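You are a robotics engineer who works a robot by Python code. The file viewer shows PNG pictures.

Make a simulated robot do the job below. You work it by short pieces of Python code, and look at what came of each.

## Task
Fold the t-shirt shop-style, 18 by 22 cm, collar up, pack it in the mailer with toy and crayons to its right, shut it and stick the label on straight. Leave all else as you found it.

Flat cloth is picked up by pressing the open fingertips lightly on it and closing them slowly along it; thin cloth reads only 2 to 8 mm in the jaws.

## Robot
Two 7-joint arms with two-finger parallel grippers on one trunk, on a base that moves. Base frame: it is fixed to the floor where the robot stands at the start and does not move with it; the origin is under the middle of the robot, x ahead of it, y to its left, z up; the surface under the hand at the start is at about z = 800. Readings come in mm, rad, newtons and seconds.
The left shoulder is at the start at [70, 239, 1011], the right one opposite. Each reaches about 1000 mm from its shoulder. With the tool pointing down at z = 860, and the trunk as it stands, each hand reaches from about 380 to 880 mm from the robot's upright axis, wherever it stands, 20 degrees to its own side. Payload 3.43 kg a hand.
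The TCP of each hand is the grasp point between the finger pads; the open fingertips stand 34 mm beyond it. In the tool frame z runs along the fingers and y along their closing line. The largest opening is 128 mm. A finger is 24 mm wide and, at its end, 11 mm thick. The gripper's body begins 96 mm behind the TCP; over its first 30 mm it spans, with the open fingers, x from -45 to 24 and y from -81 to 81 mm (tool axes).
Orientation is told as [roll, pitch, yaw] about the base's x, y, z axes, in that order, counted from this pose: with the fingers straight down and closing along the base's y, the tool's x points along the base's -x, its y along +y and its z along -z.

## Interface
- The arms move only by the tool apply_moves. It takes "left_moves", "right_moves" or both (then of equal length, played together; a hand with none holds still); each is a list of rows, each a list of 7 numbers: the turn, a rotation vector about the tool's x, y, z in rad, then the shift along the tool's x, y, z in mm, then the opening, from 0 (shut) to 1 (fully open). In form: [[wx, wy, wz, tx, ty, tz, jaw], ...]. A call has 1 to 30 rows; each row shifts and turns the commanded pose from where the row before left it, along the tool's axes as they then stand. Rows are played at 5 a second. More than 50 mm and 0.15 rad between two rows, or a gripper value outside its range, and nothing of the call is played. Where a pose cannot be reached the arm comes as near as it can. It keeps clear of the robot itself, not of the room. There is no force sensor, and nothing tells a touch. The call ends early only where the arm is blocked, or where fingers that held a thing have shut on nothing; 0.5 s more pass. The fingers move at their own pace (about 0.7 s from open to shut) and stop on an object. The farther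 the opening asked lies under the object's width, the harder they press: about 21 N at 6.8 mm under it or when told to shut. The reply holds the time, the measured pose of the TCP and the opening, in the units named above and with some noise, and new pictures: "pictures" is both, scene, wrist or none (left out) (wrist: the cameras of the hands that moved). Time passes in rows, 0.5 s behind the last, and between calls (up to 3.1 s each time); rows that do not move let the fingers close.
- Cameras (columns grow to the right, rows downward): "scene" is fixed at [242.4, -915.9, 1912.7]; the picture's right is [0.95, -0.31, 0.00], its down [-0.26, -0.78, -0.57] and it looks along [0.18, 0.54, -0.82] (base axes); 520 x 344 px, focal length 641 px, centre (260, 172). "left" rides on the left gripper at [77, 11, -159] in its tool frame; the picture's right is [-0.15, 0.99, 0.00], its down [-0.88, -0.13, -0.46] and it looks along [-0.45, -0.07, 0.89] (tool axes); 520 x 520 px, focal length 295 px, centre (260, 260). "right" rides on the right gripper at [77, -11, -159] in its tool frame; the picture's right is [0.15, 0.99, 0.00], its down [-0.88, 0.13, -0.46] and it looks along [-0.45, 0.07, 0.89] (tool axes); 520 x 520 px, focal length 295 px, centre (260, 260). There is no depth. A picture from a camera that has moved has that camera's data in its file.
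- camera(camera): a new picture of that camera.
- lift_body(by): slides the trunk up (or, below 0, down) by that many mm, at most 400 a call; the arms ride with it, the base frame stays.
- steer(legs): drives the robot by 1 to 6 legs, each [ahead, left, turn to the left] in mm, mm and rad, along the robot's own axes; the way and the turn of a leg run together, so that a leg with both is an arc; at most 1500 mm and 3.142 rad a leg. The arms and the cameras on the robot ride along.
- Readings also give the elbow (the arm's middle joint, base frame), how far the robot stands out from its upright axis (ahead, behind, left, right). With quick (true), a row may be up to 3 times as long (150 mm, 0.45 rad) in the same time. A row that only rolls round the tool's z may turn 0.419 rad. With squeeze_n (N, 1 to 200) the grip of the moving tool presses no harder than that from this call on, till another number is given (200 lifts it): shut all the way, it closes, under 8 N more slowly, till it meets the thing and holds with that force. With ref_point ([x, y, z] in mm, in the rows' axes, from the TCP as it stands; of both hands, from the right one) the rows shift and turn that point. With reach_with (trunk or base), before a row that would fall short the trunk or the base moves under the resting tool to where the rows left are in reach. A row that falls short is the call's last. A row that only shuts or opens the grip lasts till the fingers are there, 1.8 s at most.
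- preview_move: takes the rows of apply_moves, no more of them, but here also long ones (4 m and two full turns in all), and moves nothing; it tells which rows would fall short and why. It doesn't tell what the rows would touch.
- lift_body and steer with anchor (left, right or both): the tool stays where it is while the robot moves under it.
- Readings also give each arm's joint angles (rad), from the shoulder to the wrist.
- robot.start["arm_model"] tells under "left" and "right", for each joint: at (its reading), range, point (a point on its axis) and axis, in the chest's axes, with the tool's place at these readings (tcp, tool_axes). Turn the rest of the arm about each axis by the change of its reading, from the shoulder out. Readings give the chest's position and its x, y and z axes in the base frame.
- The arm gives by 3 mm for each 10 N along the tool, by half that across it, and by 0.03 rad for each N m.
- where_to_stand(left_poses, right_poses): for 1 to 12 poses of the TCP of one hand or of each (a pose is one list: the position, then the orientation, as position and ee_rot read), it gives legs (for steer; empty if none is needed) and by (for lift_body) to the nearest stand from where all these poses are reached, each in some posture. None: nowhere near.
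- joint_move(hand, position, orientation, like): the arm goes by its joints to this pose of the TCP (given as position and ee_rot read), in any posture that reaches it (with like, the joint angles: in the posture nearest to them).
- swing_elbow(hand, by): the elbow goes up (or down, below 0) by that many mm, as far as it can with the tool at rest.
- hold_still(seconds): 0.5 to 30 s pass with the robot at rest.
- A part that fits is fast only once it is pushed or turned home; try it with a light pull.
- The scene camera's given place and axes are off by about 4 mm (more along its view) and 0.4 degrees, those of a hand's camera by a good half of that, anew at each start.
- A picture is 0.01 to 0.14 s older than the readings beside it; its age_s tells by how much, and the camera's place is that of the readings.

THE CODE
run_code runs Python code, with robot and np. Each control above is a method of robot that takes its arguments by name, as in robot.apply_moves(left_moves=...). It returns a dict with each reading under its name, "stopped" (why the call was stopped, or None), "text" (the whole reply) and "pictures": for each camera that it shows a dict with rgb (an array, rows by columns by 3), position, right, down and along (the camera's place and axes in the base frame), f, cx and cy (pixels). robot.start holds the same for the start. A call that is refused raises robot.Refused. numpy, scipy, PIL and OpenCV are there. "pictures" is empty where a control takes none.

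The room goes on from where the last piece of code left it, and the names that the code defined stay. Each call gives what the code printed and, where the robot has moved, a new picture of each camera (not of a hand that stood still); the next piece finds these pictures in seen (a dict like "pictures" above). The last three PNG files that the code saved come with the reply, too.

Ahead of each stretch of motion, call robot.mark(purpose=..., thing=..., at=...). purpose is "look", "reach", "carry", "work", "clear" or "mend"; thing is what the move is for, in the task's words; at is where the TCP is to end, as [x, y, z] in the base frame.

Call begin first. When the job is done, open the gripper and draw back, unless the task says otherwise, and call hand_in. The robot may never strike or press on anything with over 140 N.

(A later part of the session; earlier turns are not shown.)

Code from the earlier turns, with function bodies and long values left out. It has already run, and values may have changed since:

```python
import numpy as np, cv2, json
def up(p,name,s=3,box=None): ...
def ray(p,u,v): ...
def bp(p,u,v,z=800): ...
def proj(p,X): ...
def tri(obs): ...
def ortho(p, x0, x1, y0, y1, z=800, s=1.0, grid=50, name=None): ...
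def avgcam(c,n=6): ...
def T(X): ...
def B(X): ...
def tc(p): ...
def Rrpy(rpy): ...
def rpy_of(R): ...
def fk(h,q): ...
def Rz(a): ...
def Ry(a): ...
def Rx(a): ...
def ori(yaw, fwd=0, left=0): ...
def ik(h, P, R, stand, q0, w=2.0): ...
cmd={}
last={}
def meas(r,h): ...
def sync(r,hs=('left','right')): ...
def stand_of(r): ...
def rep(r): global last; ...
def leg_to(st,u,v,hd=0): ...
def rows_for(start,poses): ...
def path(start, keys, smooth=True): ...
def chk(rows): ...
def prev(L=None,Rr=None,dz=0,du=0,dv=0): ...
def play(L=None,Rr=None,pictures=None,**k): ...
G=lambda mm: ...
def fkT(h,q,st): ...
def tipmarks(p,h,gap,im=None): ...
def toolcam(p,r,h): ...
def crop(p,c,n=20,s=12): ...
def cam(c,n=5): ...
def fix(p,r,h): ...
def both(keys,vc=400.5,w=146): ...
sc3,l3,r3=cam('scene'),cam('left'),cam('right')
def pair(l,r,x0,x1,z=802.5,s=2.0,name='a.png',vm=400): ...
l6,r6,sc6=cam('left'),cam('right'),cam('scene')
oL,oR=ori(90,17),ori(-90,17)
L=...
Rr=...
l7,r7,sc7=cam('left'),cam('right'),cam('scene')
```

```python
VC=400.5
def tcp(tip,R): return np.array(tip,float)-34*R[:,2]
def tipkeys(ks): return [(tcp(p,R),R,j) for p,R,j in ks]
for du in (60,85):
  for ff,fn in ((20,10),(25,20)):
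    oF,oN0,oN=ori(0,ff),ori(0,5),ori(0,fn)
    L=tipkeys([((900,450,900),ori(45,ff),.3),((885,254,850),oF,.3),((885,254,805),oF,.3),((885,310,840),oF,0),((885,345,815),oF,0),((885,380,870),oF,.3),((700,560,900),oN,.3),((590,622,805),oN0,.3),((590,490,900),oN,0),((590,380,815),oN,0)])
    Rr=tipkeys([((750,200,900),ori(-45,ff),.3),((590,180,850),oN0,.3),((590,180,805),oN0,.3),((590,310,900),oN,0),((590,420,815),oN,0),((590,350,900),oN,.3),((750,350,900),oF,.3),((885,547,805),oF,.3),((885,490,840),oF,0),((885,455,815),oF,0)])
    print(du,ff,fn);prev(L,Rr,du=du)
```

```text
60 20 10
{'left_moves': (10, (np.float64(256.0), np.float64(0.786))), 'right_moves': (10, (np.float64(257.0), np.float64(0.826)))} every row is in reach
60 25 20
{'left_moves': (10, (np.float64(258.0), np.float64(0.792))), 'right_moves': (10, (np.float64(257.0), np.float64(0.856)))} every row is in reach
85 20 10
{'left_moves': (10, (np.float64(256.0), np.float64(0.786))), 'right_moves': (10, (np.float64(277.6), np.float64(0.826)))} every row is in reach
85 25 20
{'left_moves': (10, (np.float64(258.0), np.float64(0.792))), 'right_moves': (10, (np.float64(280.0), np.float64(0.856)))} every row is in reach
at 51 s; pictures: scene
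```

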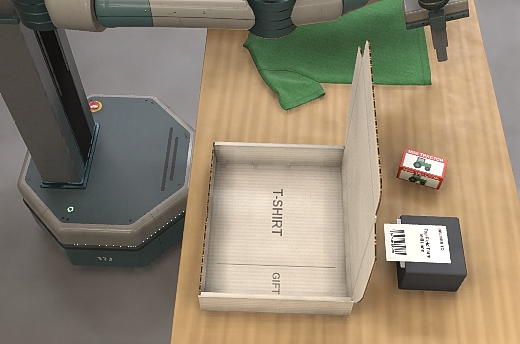

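```python
def caps(h,q,st):
    P,R,p=fkT(h,q,st);sy=1 if h=='left' else -1
    t=lambda *x:P+R@np.array(x,float)
    return {'upper':(p[1],p[3],58),'fore':(p[3],p[5],50),'wrist':(p[5],t(0,0,-150),45),'body':(t(0,-60,-125),t(0,60,-125),33),'motor':(t(-25,0,-115),t(-25,0,-150),28),'cam':(t(30,11*sy,-165),t(77,11*sy,-159),24),'fing':(t(0,0,-96),t(0,0,15),22)}
def segpts(a,b,n=15): return np.linspace(a,b,n)
LID=np.array([[690,v,z] for v in np.linspace(-390,65,24) for z in np.linspace(870,1130,14)]+[[690,v,z] for v in np.linspace(-330,8,18) for z in (1160,1195)],float)
def clear(seqs,st,q=None,obst=None,every=1):
    q=q or {h:np.array(last[h+'_joint angles']) for h in ('left','right')};obst=LID if obst is None else obst
    n=len(next(iter(seqs.values())));out=[]
    for i in range(n):
        c={};es=[]
        for h in ('left','right'):
            if h in seqs:
                q[h],e,_=ik(h,seqs[h][i][0],seqs[h][i][1],st,q[h],w=5);es.append(e)
            c[h]=caps(h,q[h],st)
        d=min(((np.linalg.norm(segpts(a[0],a[1])[:,None]-segpts(b[0],b[1])[None],axis=2).min()-a[2]-b[2]).round(),ka,kb) for ka,a in c['left'].items() for kb,b in c['right'].items())
        dl=min(((np.linalg.norm(segpts(a[0],a[1])[:,None]-obst[None],axis=2).min()-a[2]).round(),h,ka) for h in c for ka,a in c[h].items())
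        if i%every==0 or i==n-1: print(i,'arms',float(d[0]),d[1:],'obst',float(dl[0]),dl[1:],'ik',np.round(es,1),'elb',c['left']['fore'][0].round(),c['right']['fore'][0].round())
    return q
st3=stand_of(last)+[70,0,0,0]
oF,oN0,oN=ori(0,20),ori(0,5),ori(0,20)
L=tipkeys([((940,500,900),ori(45,20),.3),((885,254,850),oF,.3),((885,254,805),oF,.3),((885,310,840),oF,0),((885,345,815),oF,0),((885,385,812),oF,.3),((885,450,900),oF,.3),((750,600,900),oN,.3),((590,622,805),oN0,.3),((590,490,900),oN,0),((590,380,815),oN,0),((590,345,815),oN,0)])
Rr=tipkeys([((800,230,900),ori(-45,15),.3),((590,180,850),oN0,.3),((590,180,805),oN0,.3),((590,310,900),oN,0),((590,420,815),oN,0),((590,455,812),oN,.3),((610,350,900),oN,.3),((750,350,900),oF,.3),((885,547,805),oF,.3),((885,490,840),oF,0),((885,455,815),oF,0),((885,420,815),oF,0)])
q=clear({'left':L,'right':Rr},st3)
```

```text
0 arms 125.0 ('cam', 'body') obst 23.0 ('right', 'fore') ik [0.1 0.1] elb [ 589.  717. 1172.] [ 539.  -48. 1179.]
1 arms 115.0 ('cam', 'body') obst 93.0 ('right', 'body') ik [0.2 0.1] elb [ 581.  516. 1138.] [ 471. -141. 1163.]
2 arms 115.0 ('cam', 'body') obst 94.0 ('right', 'body') ik [0. 0.] elb [ 581.  512. 1111.] [ 476. -139. 1138.]
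3 arms 104.0 ('fore', 'body') obst 84.0 ('right', 'upper') ik [0.1 0.1] elb [ 595.  579. 1144.] [ 548.  -20. 1206.]
4 arms 101.0 ('fore', 'fore') obst 46.0 ('right', 'upper') ik [0. 0.] elb [ 599.  614. 1135.] [ 595.  105. 1144.]
5 arms 98.0 ('upper', 'fore') obst 61.0 ('right', 'upper') ik [0. 0.] elb [ 599.  653. 1138.] [ 598.  141. 1140.]
6 arms 141.0 ('cam', 'body') obst 67.0 ('right', 'upper') ik [0. 0.] elb [ 586.  715. 1191.] [ 566.   19. 1200.]
7 arms 64.0 ('body', 'body') obst 62.0 ('right', 'upper') ik [0.1 0.1] elb [ 502.  896. 1204.] [ 571.   24. 1184.]
8 arms 115.0 ('body', 'cam') obst 188.0 ('right', 'upper') ik [0.  0.4] elb [ 477.  936. 1162.] [ 581.  285. 1097.]
9 arms 101.0 ('body', 'fore') obst 121.0 ('right', 'upper') ik [0.1 0.1] elb [ 543.  816. 1234.] [ 596.  217. 1124.]
10 arms 100.0 ('fore', 'upper') obst 89.0 ('right', 'upper') ik [0.1 0. ] elb [ 593.  688. 1171.] [ 599.  181. 1113.]
11 arms 93.0 ('fore', 'upper') obst 64.0 ('right', 'upper') ik [0. 0.] elb [ 596.  653. 1169.] [ 600.  146. 1116.]
at 51 s; pictures: none, as the robot has not moved
```

```python
def K(tip,R,j,n): return (tcp(tip,R),R,j,n)
L=path(cmd['left'],[K((900,500,880),ori(50,20),G(20),6),K((825,254,850),oF,G(34),9)])
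Rr=path(cmd['right'],[K((760,270,890),ori(-55,14),G(20),6),K((530,182,850),oN0,G(34),9)])
prev(L,Rr);q=clear({'left':L,'right':Rr},stand_of(last),every=2)
```

```text
{'left_moves': (15, (np.float64(39.4), np.float64(0.116))), 'right_moves': (15, (np.float64(29.8), np.float64(0.108)))} every row is in reach
0 arms 76.0 ('cam', 'cam') obst 68.0 ('right', 'fore') ik [0.  0.1] elb [ 527.  691. 1133.] [ 525.  102. 1132.]
2 arms 89.0 ('cam', 'cam') obst 58.0 ('right', 'fore') ik [0. 0.] elb [ 526.  693. 1142.] [ 513.   50. 1152.]
4 arms 97.0 ('cam', 'body') obst 66.0 ('right', 'fore') ik [0. 0.] elb [ 526.  689. 1149.] [ 500.   14. 1166.]
6 arms 80.0 ('cam', 'body') obst 79.0 ('right', 'fore') ik [0. 0.] elb [ 526.  680. 1153.] [ 486.  -17. 1173.]
8 arms 72.0 ('cam', 'body') obst 94.0 ('right', 'fore') ik [0. 0.] elb [ 528.  658. 1155.] [ 470.  -48. 1175.]
10 arms 73.0 ('cam', 'body') obst 113.0 ('right', 'fore') ik [0. 0.] elb [ 528.  623. 1153.] [ 451.  -79. 1175.]
12 arms 88.0 ('cam', 'body') obst 133.0 ('right', 'body') ik [0. 0.] elb [ 523.  573. 1147.] [ 430. -109. 1170.]
14 arms 115.0 ('cam', 'body') obst 119.0 ('left', 'body') ik [0.1 0. ] elb [ 508.  505. 1133.] [ 405. -138. 1161.]
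at 51 s; pictures: scene
```

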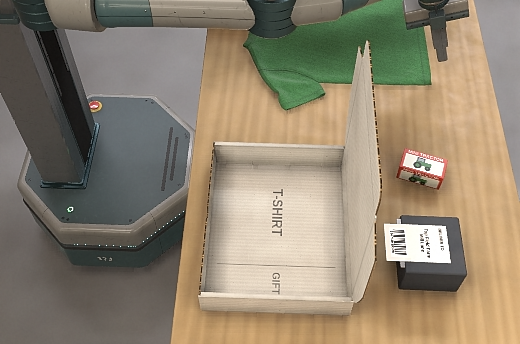

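```python
robot.mark(purpose='reach',thing='t-shirt right sleeve and hem corner',at=B(tcp((590,182,850),oN0)).tolist())
r=play(L,Rr)
if not r['stopped']:
    r=robot.steer(legs=[[60,0,0]]);sync(r);rep(r)
```

```text
t 55.7 stopped: None stand [  32.614  396.418   -0.001 1111.   ]
  left [812.2 254.5 882.4] err [-1.2  0.5  0.5] rot err [0.002 0.002 0.001] gap 34.9 elbow [ 508.  513. 1137.] q [ 1.65 -0.22 -1.8   0.76 -1.64  1.27 -2.12]
  right [526.9 182.1 883.5] err [-0.1  0.1 -0.4] rot err [0.002 0.003 0.001] gap 35.2 elbow [ 404. -138. 1159.] q [ 1.74  0.84 -1.76  2.22 -1.6   1.44 -1.76]
t 57.6 stopped: None stand [  92.248  396.22    -0.001 1110.9  ]
  left [871.9 255.2 882.4] err [0. 0. 0.] rot err [0. 0. 0.] gap 34.9 elbow [ 567.  513. 1137.] q [ 1.65 -0.22 -1.8   0.76 -1.64  1.27 -2.12]
  right [586.7 181.9 883.3] err [0. 0. 0.] rot err [0. 0. 0.] gap 35.2 elbow [ 464. -138. 1159.] q [ 1.74  0.84 -1.76  2.22 -1.6   1.44 -1.76]
at 58 s; pictures: scene, right, left
```

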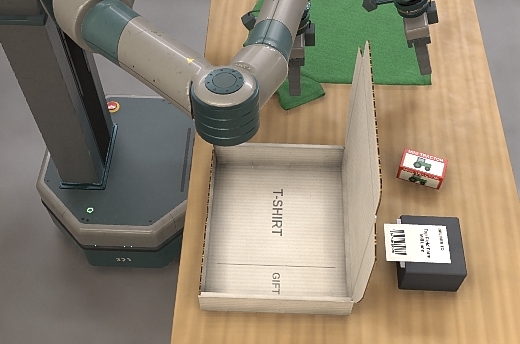

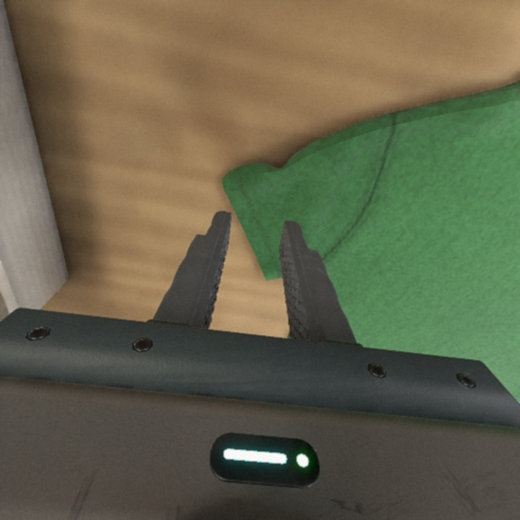

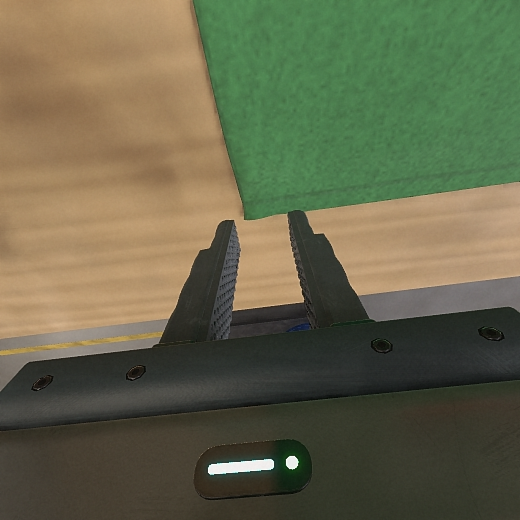

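```python
l8,r8=cam('left'),cam('right')
ortho(r8,450,750,100,400,z=804,s=3.5,name='a.png');ortho(l8,750,950,150,450,z=804,s=3.5,name='b.png')
```

```text
at 58 s; pictures: a.png, b.png
```

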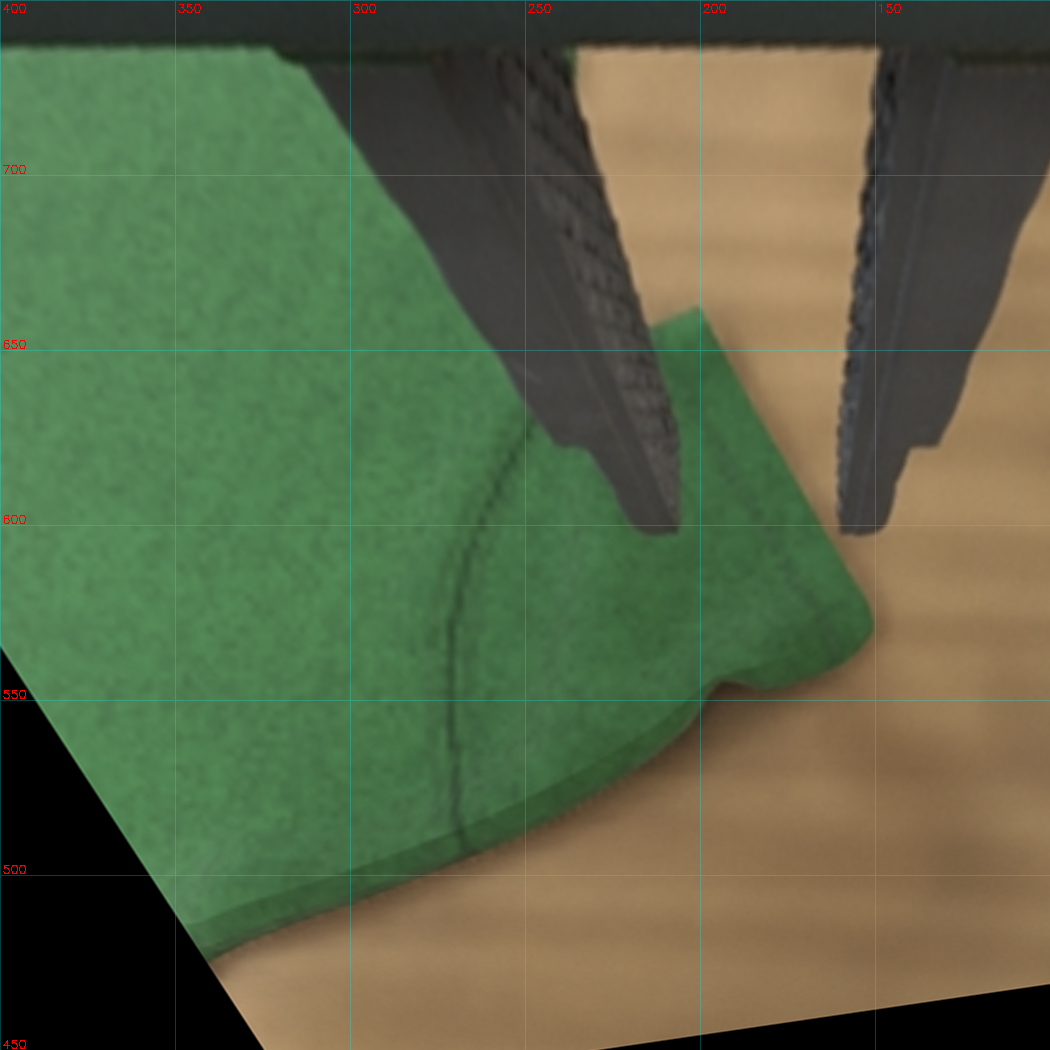

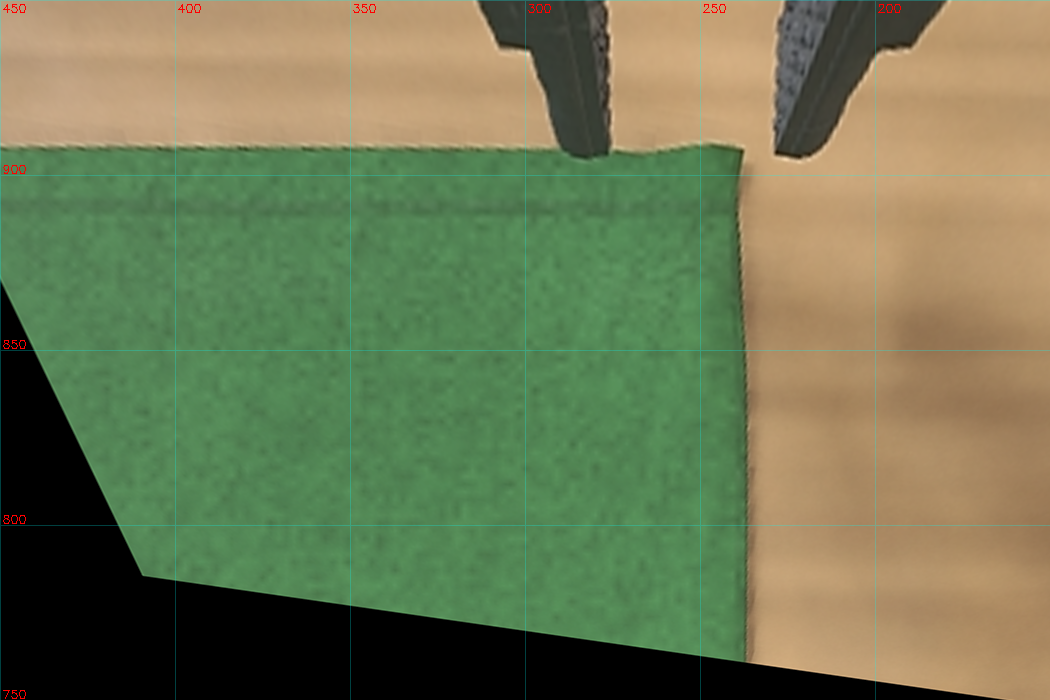

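```python
L=path(cmd['left'],[K((886,257.5,815),oF,G(35),2),K((886,257.5,804.2),oF,None,3),K((886,257.5,804.2),oF,None,1)])+[(tcp((886,257.5+14*k/6,804.2),oF),oF,G(35-(35-4)*k/6)) for k in range(1,7)]+[(tcp((886,271.5,804.2),oF),oF,0)]
Rr=path(cmd['right'],[K((585,176.5,813),oN0,G(35),2),K((585,176.5,801.2),oN0,None,3),K((585,176.5,801.2),oN0,None,1)])+[(tcp((585,176.5+14*k/6,801.2),oN0),oN0,G(35-(35-4)*k/6)) for k in range(1,7)]+[(tcp((585,190.5,801.2),oN0),oN0,0)]
robot.mark(purpose='work',thing='t-shirt right side (pinch)',at=B(Rr[-1][0]).tolist())
r=play(L,Rr)
```

```text
t 60.9 stopped: None stand [  91.291  396.512   -0.001 1111.   ]
  left [873.5 271.1 838.1] err [-0.9 -0.4  2. ] rot err [-0.004  0.002  0.   ] gap 3.8 elbow [ 573.  529. 1113.] q [ 1.6  -0.18 -1.83  0.8  -1.67  1.21 -2.1 ]
  right [581.5 189.7 837. ] err [-0.5 -0.8  1.9] rot err [-0.002  0.001  0.001] gap 2.6 elbow [ 473. -132. 1130.] q [ 1.65  0.82 -1.79  2.23 -1.72  1.4  -1.71]
at 61 s; pictures: scene, right, left
```

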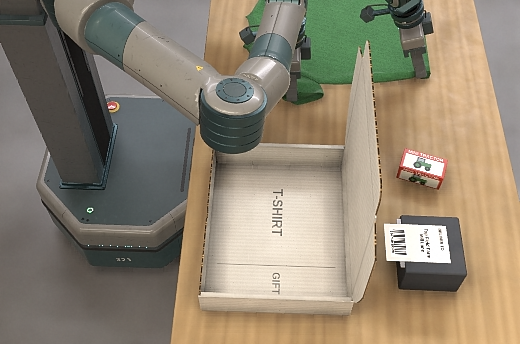

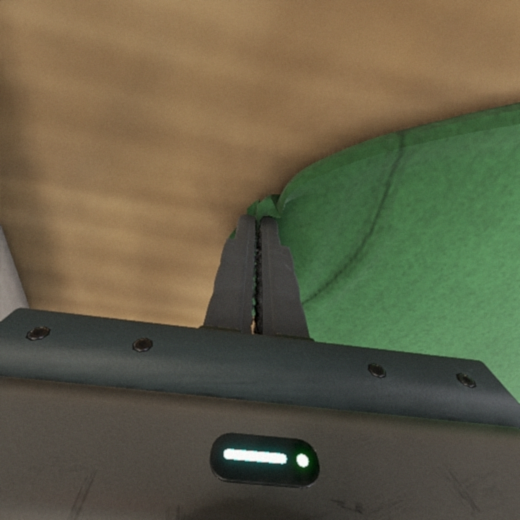

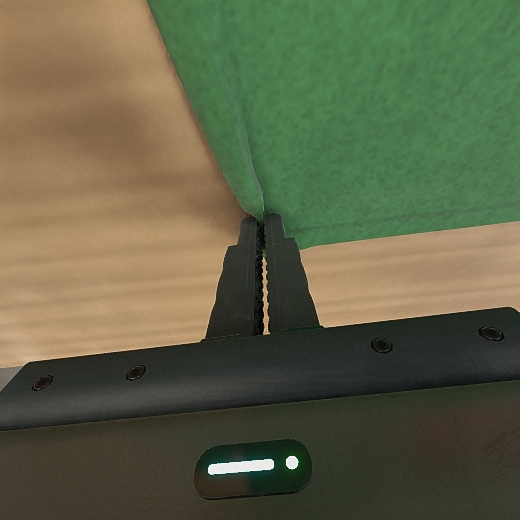

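```python
def arc(u,v0,v1,z0,z1,hgt,f0,f1,n,yaw=0):
    out=[]
    for k in range(1,n+1):
        s=k/n;th=np.pi*s;R=ori(yaw,f0+(f1-f0)*s)
        out.append((tcp((u,v0+(v1-v0)*(1-np.cos(th))/2,z0+(z1-z0)*s+hgt*np.sin(th)),R),R,0))
    return out
AL=arc(886,271.5,336,806,818,26,20,20,16);AR=arc(585,190.5,417,803,816,88,5,15,16)
prev(AL,AR)
robot.mark(purpose='work',thing='t-shirt right side (fold)',at=B(AR[-1][0]).tolist())
r=play(AL[:8],AR[:8])
```

```text
{'left_moves': (16, (np.float64(7.6), np.float64(0.0))), 'right_moves': (16, (np.float64(22.2), np.float64(0.011)))} every row is in reach
t 63.1 stopped: None stand [  92.197  396.946   -0.001 1110.8  ]
  left [873.9 303.5 870.2] err [-0.5 -0.2  0.3] rot err [-0.004  0.002 -0.001] gap 3.8 elbow [ 580.  569. 1139.] q [ 1.66 -0.09 -1.81  0.94 -1.66  1.24 -2.07]
  right [579.3 303.3 931.5] err [ 0.2 -0.5  0.5] rot err [-0.002  0.004  0.   ] gap 2.6 elbow [ 532.  -32. 1199.] q [ 1.81  0.53 -1.68  2.22 -1.57  1.48 -1.46]
at 63 s; pictures: scene, right, left
```

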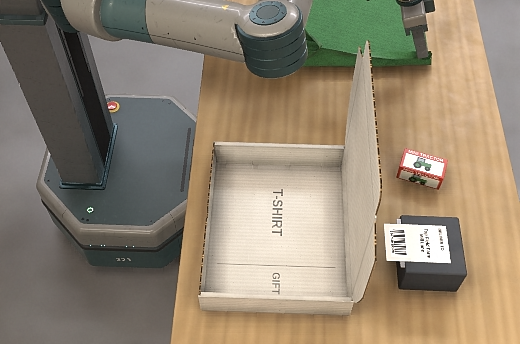

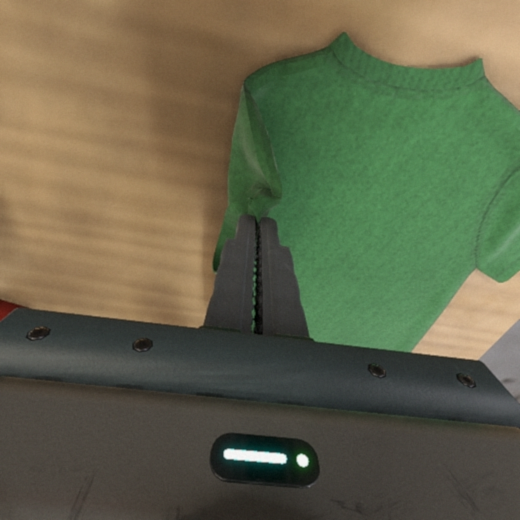

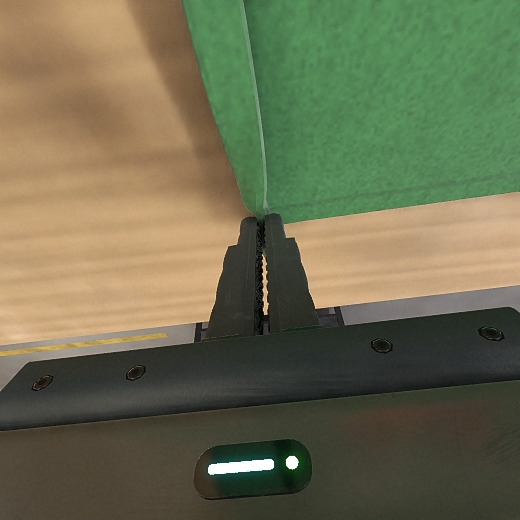

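```python
sc9,r9=cam('scene'),cam('right')
up(sc9,'a.png',8,(290,0,450,90));ortho(r9,430,760,200,680,z=803,s=2.5,name='b.png')
```

```text
at 63 s; pictures: a.png, b.png
```

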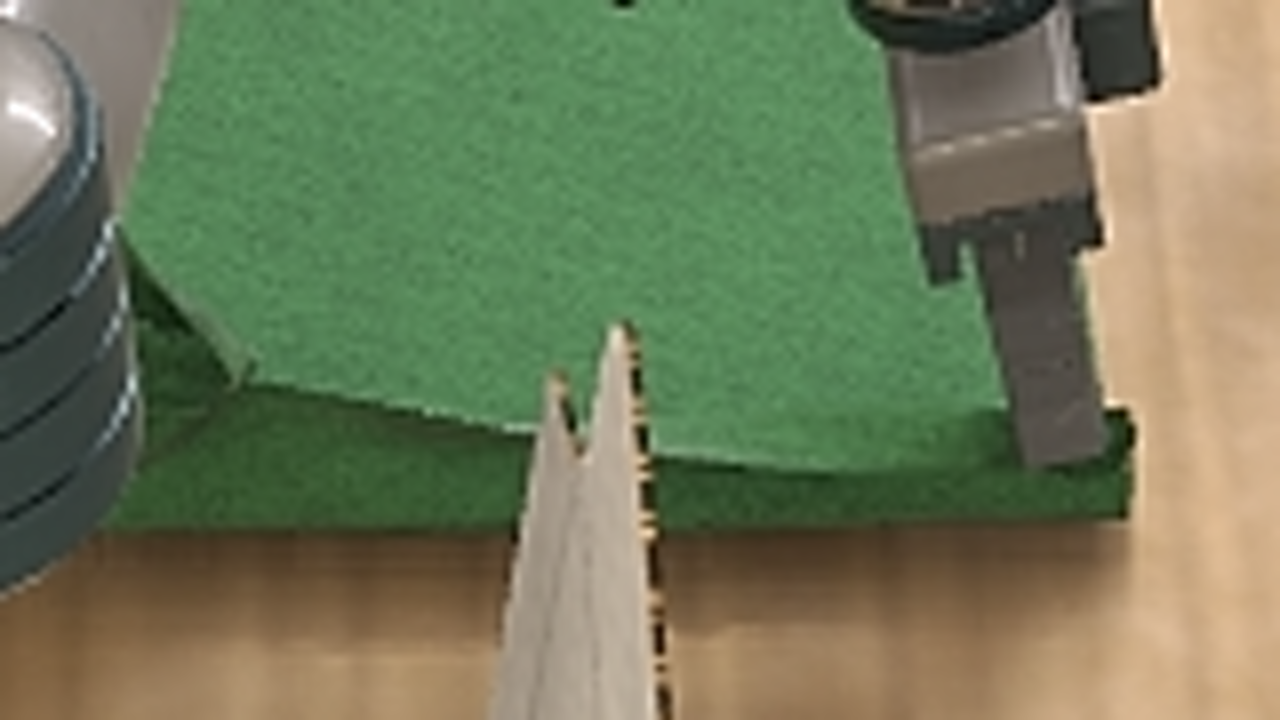

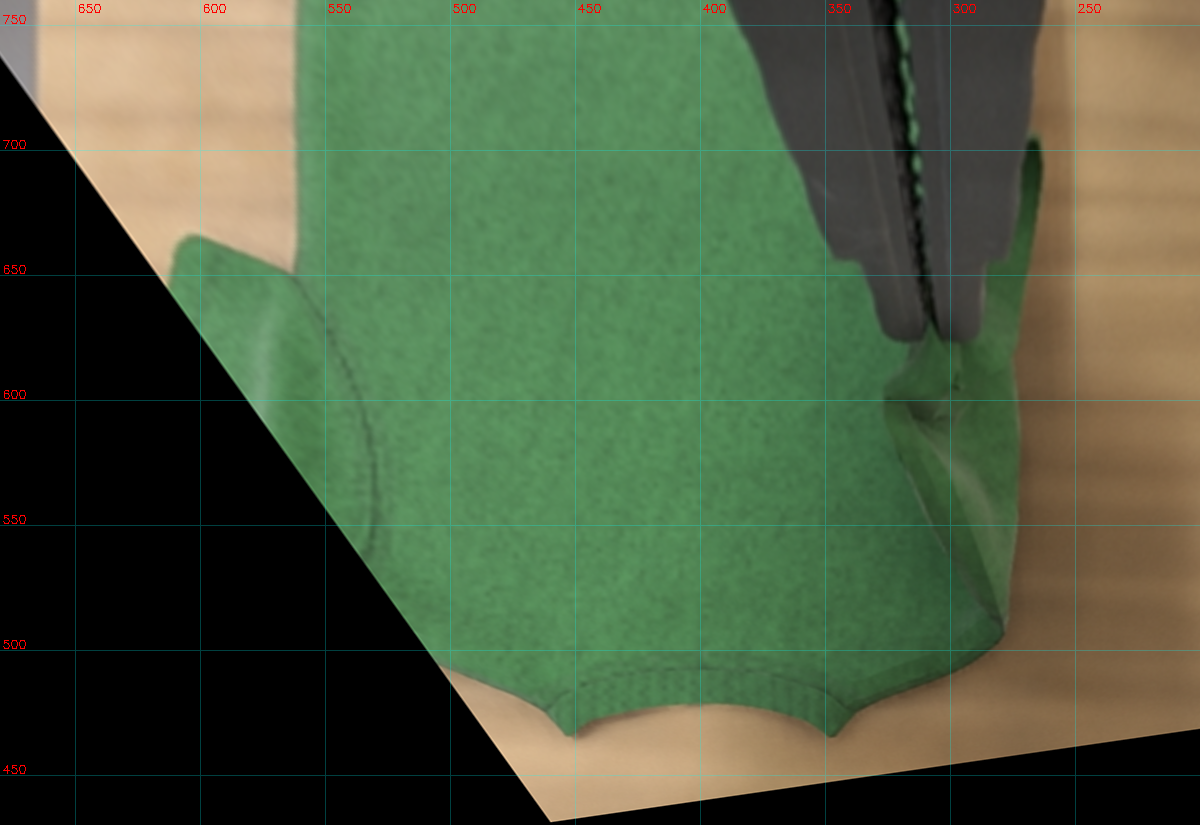

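```python
r=play(AL[8:],AR[8:])
sc9,r9,l9=cam('scene'),cam('right'),cam('left')
up(sc9,'a.png',6,(240,0,450,90));ortho(r9,430,760,230,560,z=808,s=3,name='b.png');ortho(l9,740,950,230,500,z=808,s=3,name='c.png')
```

```text
t 66.3 stopped: None stand [  92.301  397.835   -0.001 1110.7  ]
  left [874.5 335.2 849.9] err [ 0.1 -0.8 -0. ] rot err [-0.004  0.002  0.   ] gap 3.8 elbow [ 585.  600. 1131.] q [ 1.64 -0.01 -1.83  1.02 -1.69  1.21 -2.05]
  right [575.9 417.  849.4] err [-0.3  0.   0.6] rot err [0.002 0.002 0.004] gap 2.6 elbow [ 580.   94. 1152.] q [ 1.68  0.22 -1.78  2.12 -1.83  1.44 -1.22]
at 66 s; pictures: scene, right, left, a.png, b.png, c.png
```

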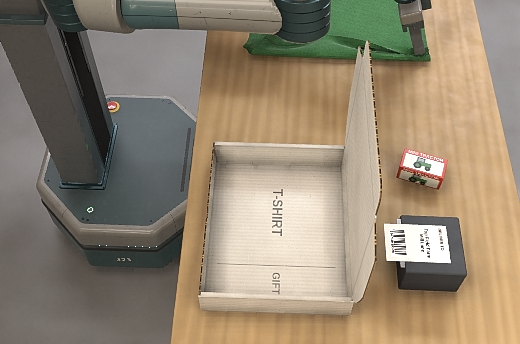

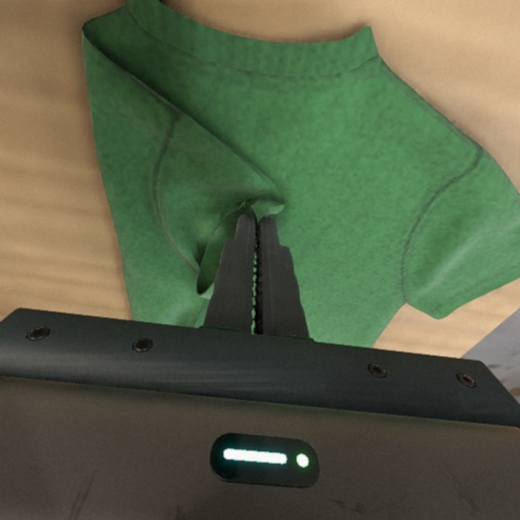

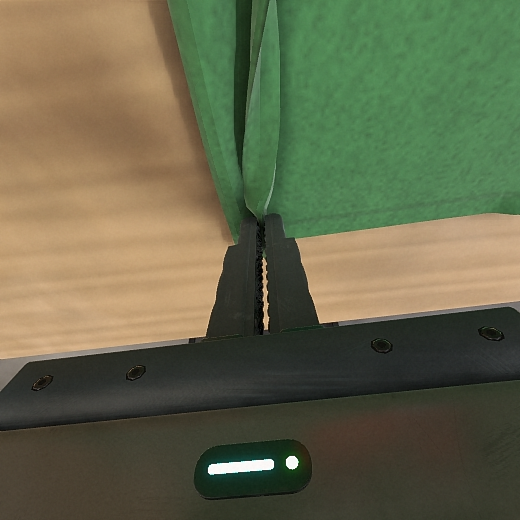

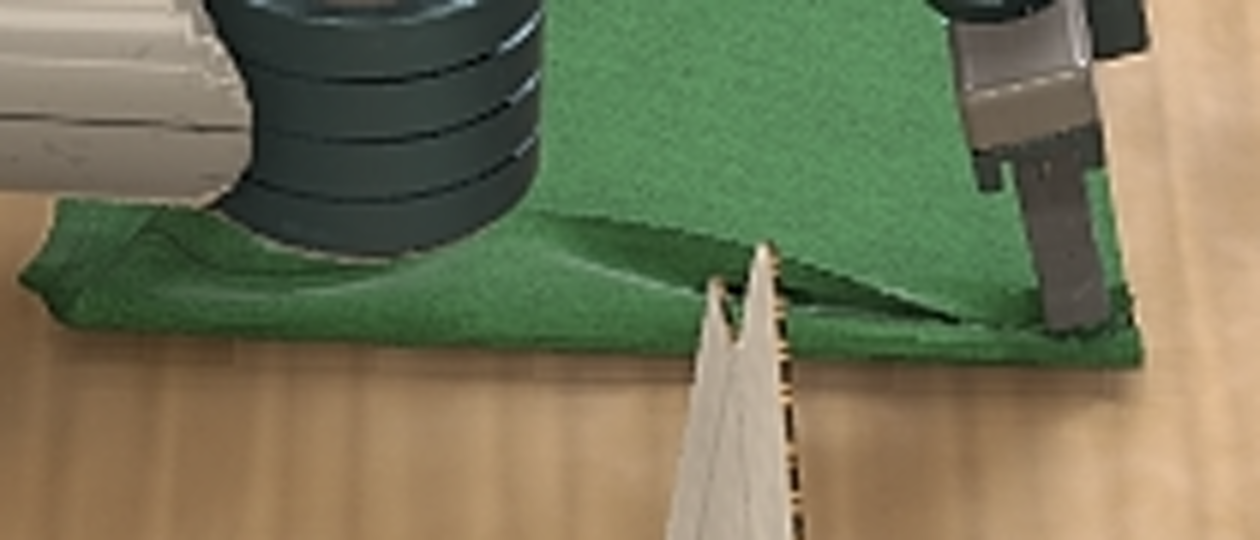

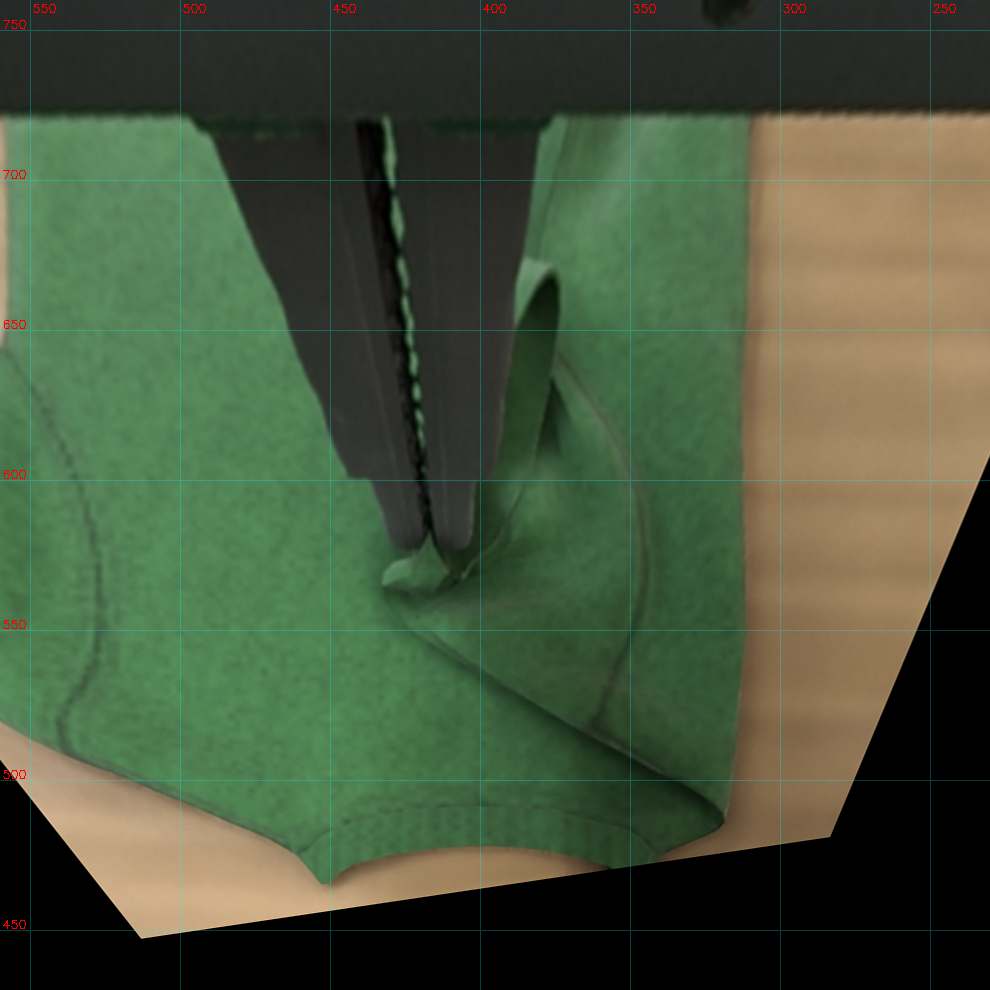

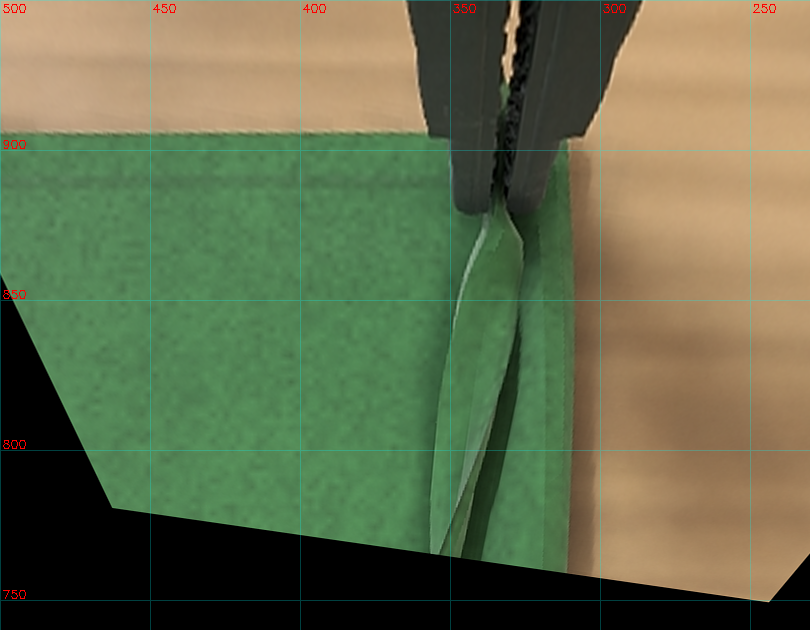

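```python
oN=ori(0,15)
L=path(cmd['left'],[K((886,348,816),oF,G(24),3),K((886,390,814.5),oF,G(24),5),K((886,410,850),oF,G(30),3)])
Rr=path(cmd['right'],[K((587,429,815),oN,G(24),3),K((592,468,814),oN,G(24),5),K((595,470,860),oN,G(30),3)])
prev(L,Rr)
robot.mark(purpose='clear',thing='t-shirt right side',at=B(Rr[-1][0]).tolist())
r=play(L,Rr)
sc9,r9,l9=cam('scene'),cam('right'),cam('left')
up(sc9,'a.png',6,(240,0,450,90));ortho(r9,430,800,280,680,z=806,s=2.5,name='b.png');ortho(l9,740,950,280,600,z=806,s=3,name='c.png')
```

```text
{'left_moves': (11, (np.float64(17.6), np.float64(0.0))), 'right_moves': (11, (np.float64(21.4), np.float64(0.0)))} every row is in reach
t 69.8 stopped: None stand [  92.379  398.501   -0.001 1110.7  ]
  left [874.1 410.  881.7] err [-0.3 -0.  -0.2] rot err [-0.004 -0.005 -0.001] gap 29.8 elbow [ 583.  676. 1157.] q [ 1.7   0.16 -1.82  1.2  -1.69  1.22 -2.05]
  right [585.5 470.1 893.3] err [-0.7  0.1  0.5] rot err [ 0.    -0.003  0.003] gap 28.5 elbow [ 582.  142. 1177.] q [ 1.74  0.12 -1.7   1.99 -1.73  1.48 -1.25]
at 70 s; pictures: scene, right, left, a.png, b.png, c.png
```

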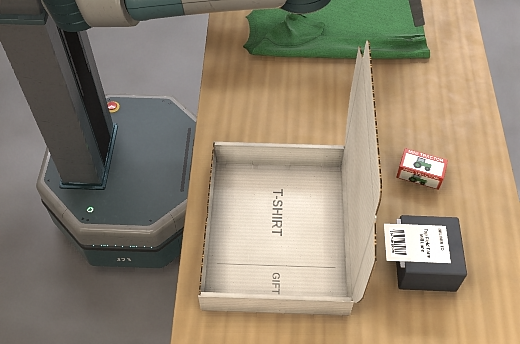

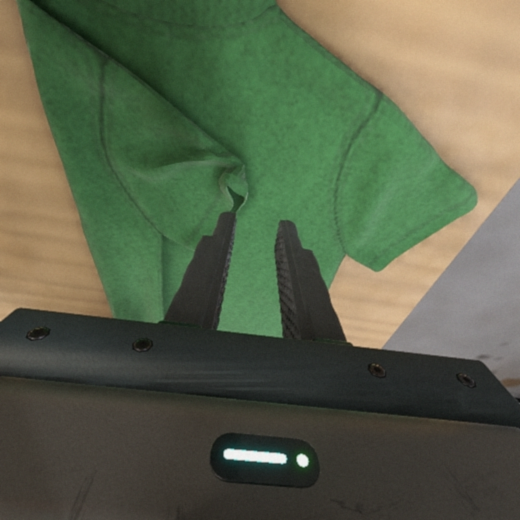

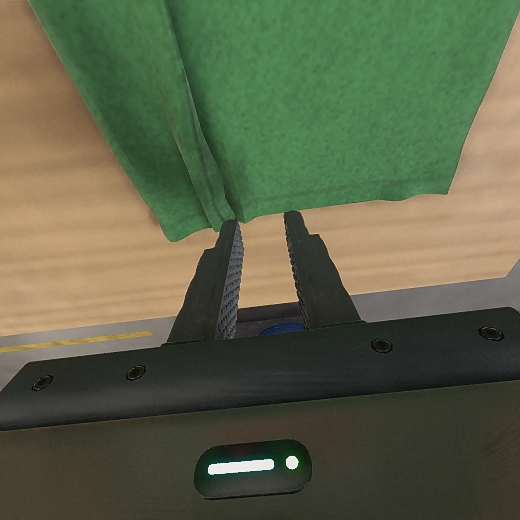

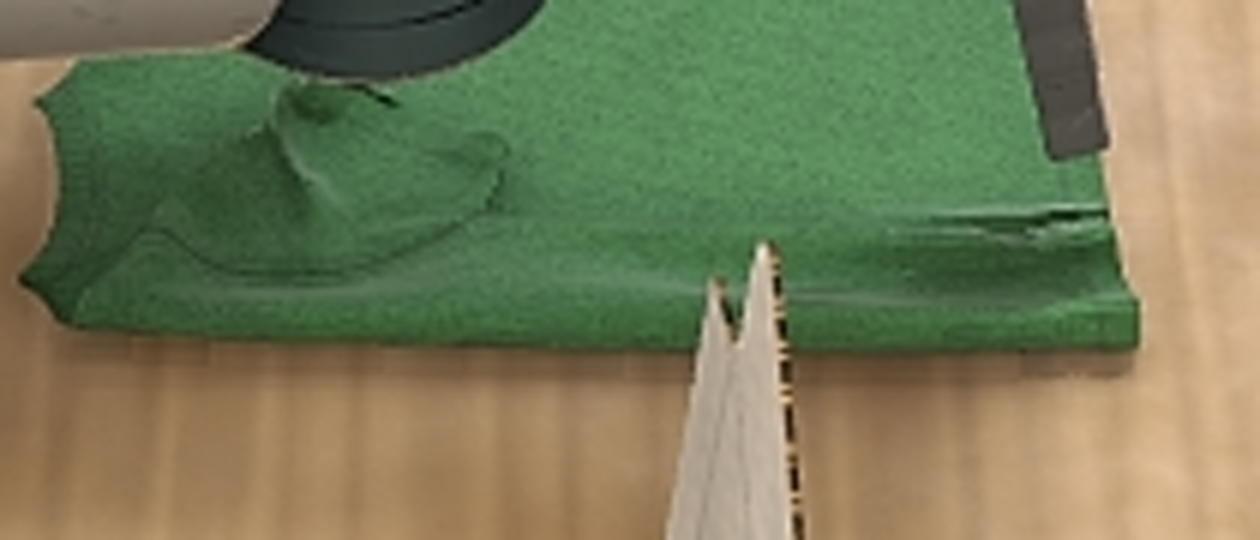

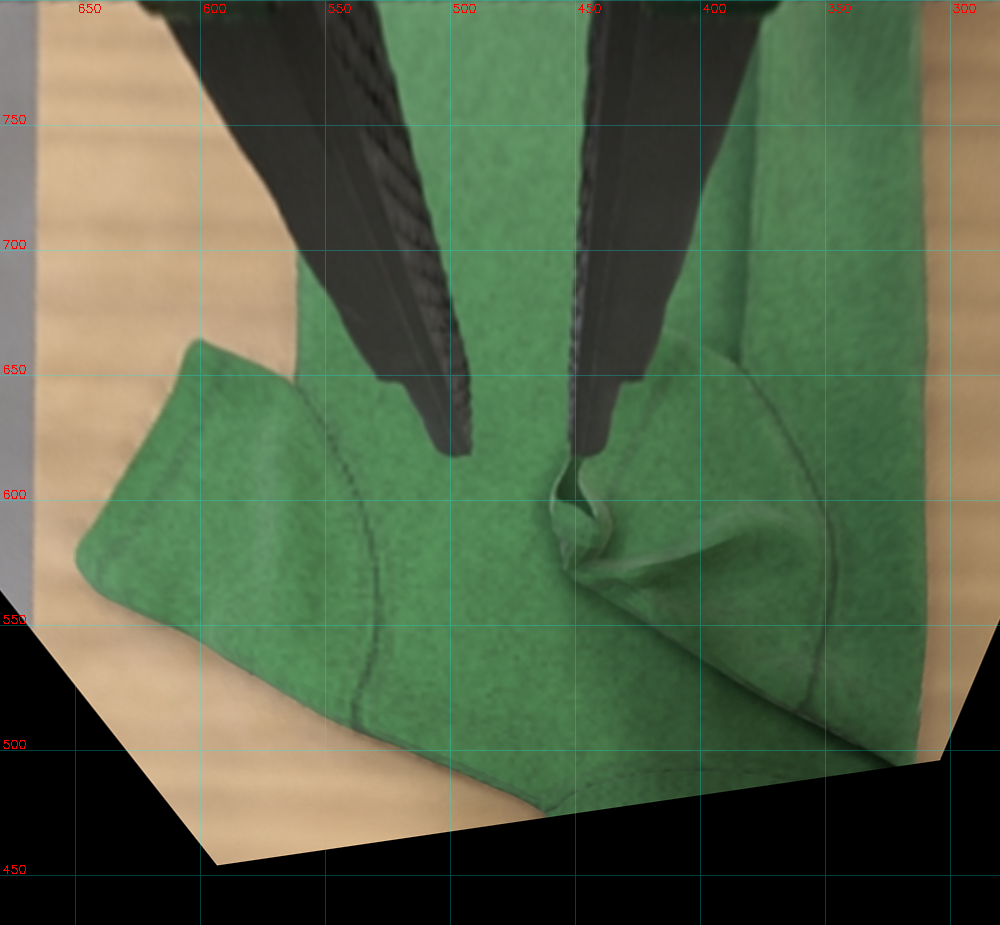

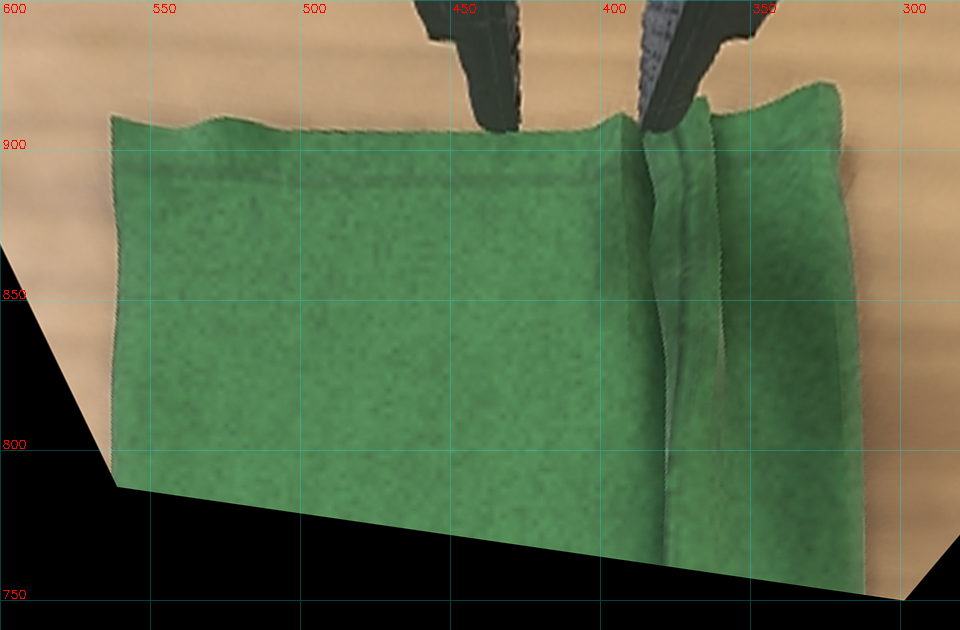

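```python
print('wall base',[bp(l3,u,v,0).round() for u,v in [(35,200),(110,350),(20,207)]],[bp(l6,u,v,0).round() for u,v in [(20,218),(95,352)]])
L=path(cmd['left'],[K((850,570,880),ori(0,16),G(35),6),K((690,640,880),ori(0,9),None,5),K((588,624,850),oN0,None,4)])
Rr=path(cmd['right'],[K((640,385,885),ori(0,16),G(35),6),K((800,430,880),ori(0,19),None,5),K((886,543,850),oF,None,4)])
prev(L,Rr);q=clear({'left':L,'right':Rr},stand_of(last),every=1)
```

```text
wall base [array([2671.,  812.,    0.]), array([2671., 2273.,    0.]), array([2881.,  858.,    0.])] [array([2730.,  812.,    0.]), array([2694., 1824.,    0.])]
{'left_moves': (15, (np.float64(40.6), np.float64(0.024))), 'right_moves': (15, (np.float64(41.3), np.float64(0.01)))} every row is in reach
0 arms 105.0 ('fore', 'body') obst 72.0 ('right', 'upper') ik [0. 0.] elb [ 582.  701. 1160.] [ 581.  116. 1180.]
1 arms 119.0 ('cam', 'motor') obst 70.0 ('right', 'upper') ik [0. 0.] elb [ 576.  728. 1165.] [ 577.   93. 1184.]
2 arms 125.0 ('cam', 'body') obst 72.0 ('right', 'upper') ik [0. 0.] elb [ 570.  753. 1170.] [ 573.   75. 1187.]
3 arms 126.0 ('cam', 'body') obst 74.0 ('right', 'upper') ik [0. 0.] elb [ 562.  776. 1173.] [ 570.   61. 1188.]
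4 arms 128.0 ('cam', 'body') obst 72.0 ('right', 'upper') ik [0. 0.] elb [ 554.  797. 1176.] [ 568.   53. 1189.]
5 arms 129.0 ('cam', 'body') obst 72.0 ('right', 'upper') ik [0. 0.] elb [ 546.  815. 1178.] [ 567.   50. 1188.]
6 arms 122.0 ('cam', 'body') obst 72.0 ('right', 'upper') ik [0. 0.] elb [ 535.  836. 1180.] [ 568.   52. 1186.]
7 arms 84.0 ('body', 'body') obst 72.0 ('right', 'upper') ik [0. 0.] elb [ 520.  863. 1183.] [ 571.   61. 1183.]
8 arms 44.0 ('body', 'body') obst 67.0 ('right', 'upper') ik [0. 0.] elb [ 501.  890. 1185.] [ 575.   76. 1178.]
9 arms 36.0 ('body', 'body') obst 65.0 ('right', 'upper') ik [0. 0.] elb [ 483.  912. 1187.] [ 579.   97. 1172.]
10 arms 57.0 ('body', 'body') obst 67.0 ('right', 'upper') ik [0. 0.] elb [ 471.  925. 1189.] [ 583.  119. 1167.]
11 arms 84.0 ('body', 'body') obst 78.0 ('right', 'upper') ik [0. 0.] elb [ 463.  934. 1189.] [ 586.  147. 1160.]
12 arms 90.0 ('body', 'cam') obst 102.0 ('right', 'upper') ik [0. 0.] elb [ 458.  939. 1186.] [ 586.  185. 1150.]
13 arms 99.0 ('body', 'cam') obst 141.0 ('right', 'upper') ik [0.  0.1] elb [ 456.  942. 1183.] [ 582.  232. 1138.]
14 arms 119.0 ('body', 'cam') obst 199.0 ('right', 'upper') ik [0.  0.1] elb [ 459.  940. 1179.] [ 568.  292. 1123.]
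at 70 s; pictures: scene
```

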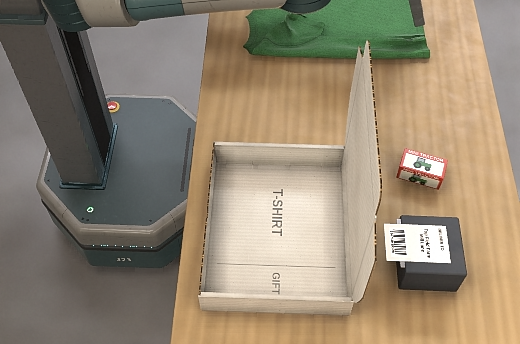

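```python
Rr=path(cmd['right'],[K((640,385,885),ori(0,16),G(35),6),K((810,415,880),ori(0,19),None,5),K((886,543,850),oF,None,4)])
prev(L,Rr)
robot.mark(purpose='reach',thing='t-shirt left sleeve and hem corner',at=B(L[-1][0]).tolist())
r=play(L,Rr)
l8,r8=cam('left'),cam('right')
ortho(l8,450,750,400,700,z=804,s=3.5,name='a.png');ortho(r8,750,950,300,650,z=804,s=3.5,name='b.png')
```

```text
{'left_moves': (15, (np.float64(40.6), np.float64(0.024))), 'right_moves': (15, (np.float64(46.0), np.float64(0.01)))} every row is in reach
t 74.1 stopped: None stand [  92.047  400.296   -0.001 1110.8  ]
  left [585.3 624.1 883.1] err [ 0.3  0.1 -0.8] rot err [-0.005  0.    -0.002] gap 35.8 elbow [ 455.  939. 1182.] q [ 1.84  0.85 -1.88  2.23 -1.59  1.36 -1.78]
  right [874.6 544.5 881.8] err [ 0.3  1.5 -0.1] rot err [-0.005 -0.002 -0.003] gap 34.6 elbow [ 566.  290. 1125.] q [ 1.61 -0.24 -1.71  0.72 -1.73  1.31 -2.14]
at 74 s; pictures: scene, right, left, a.png, b.png
```

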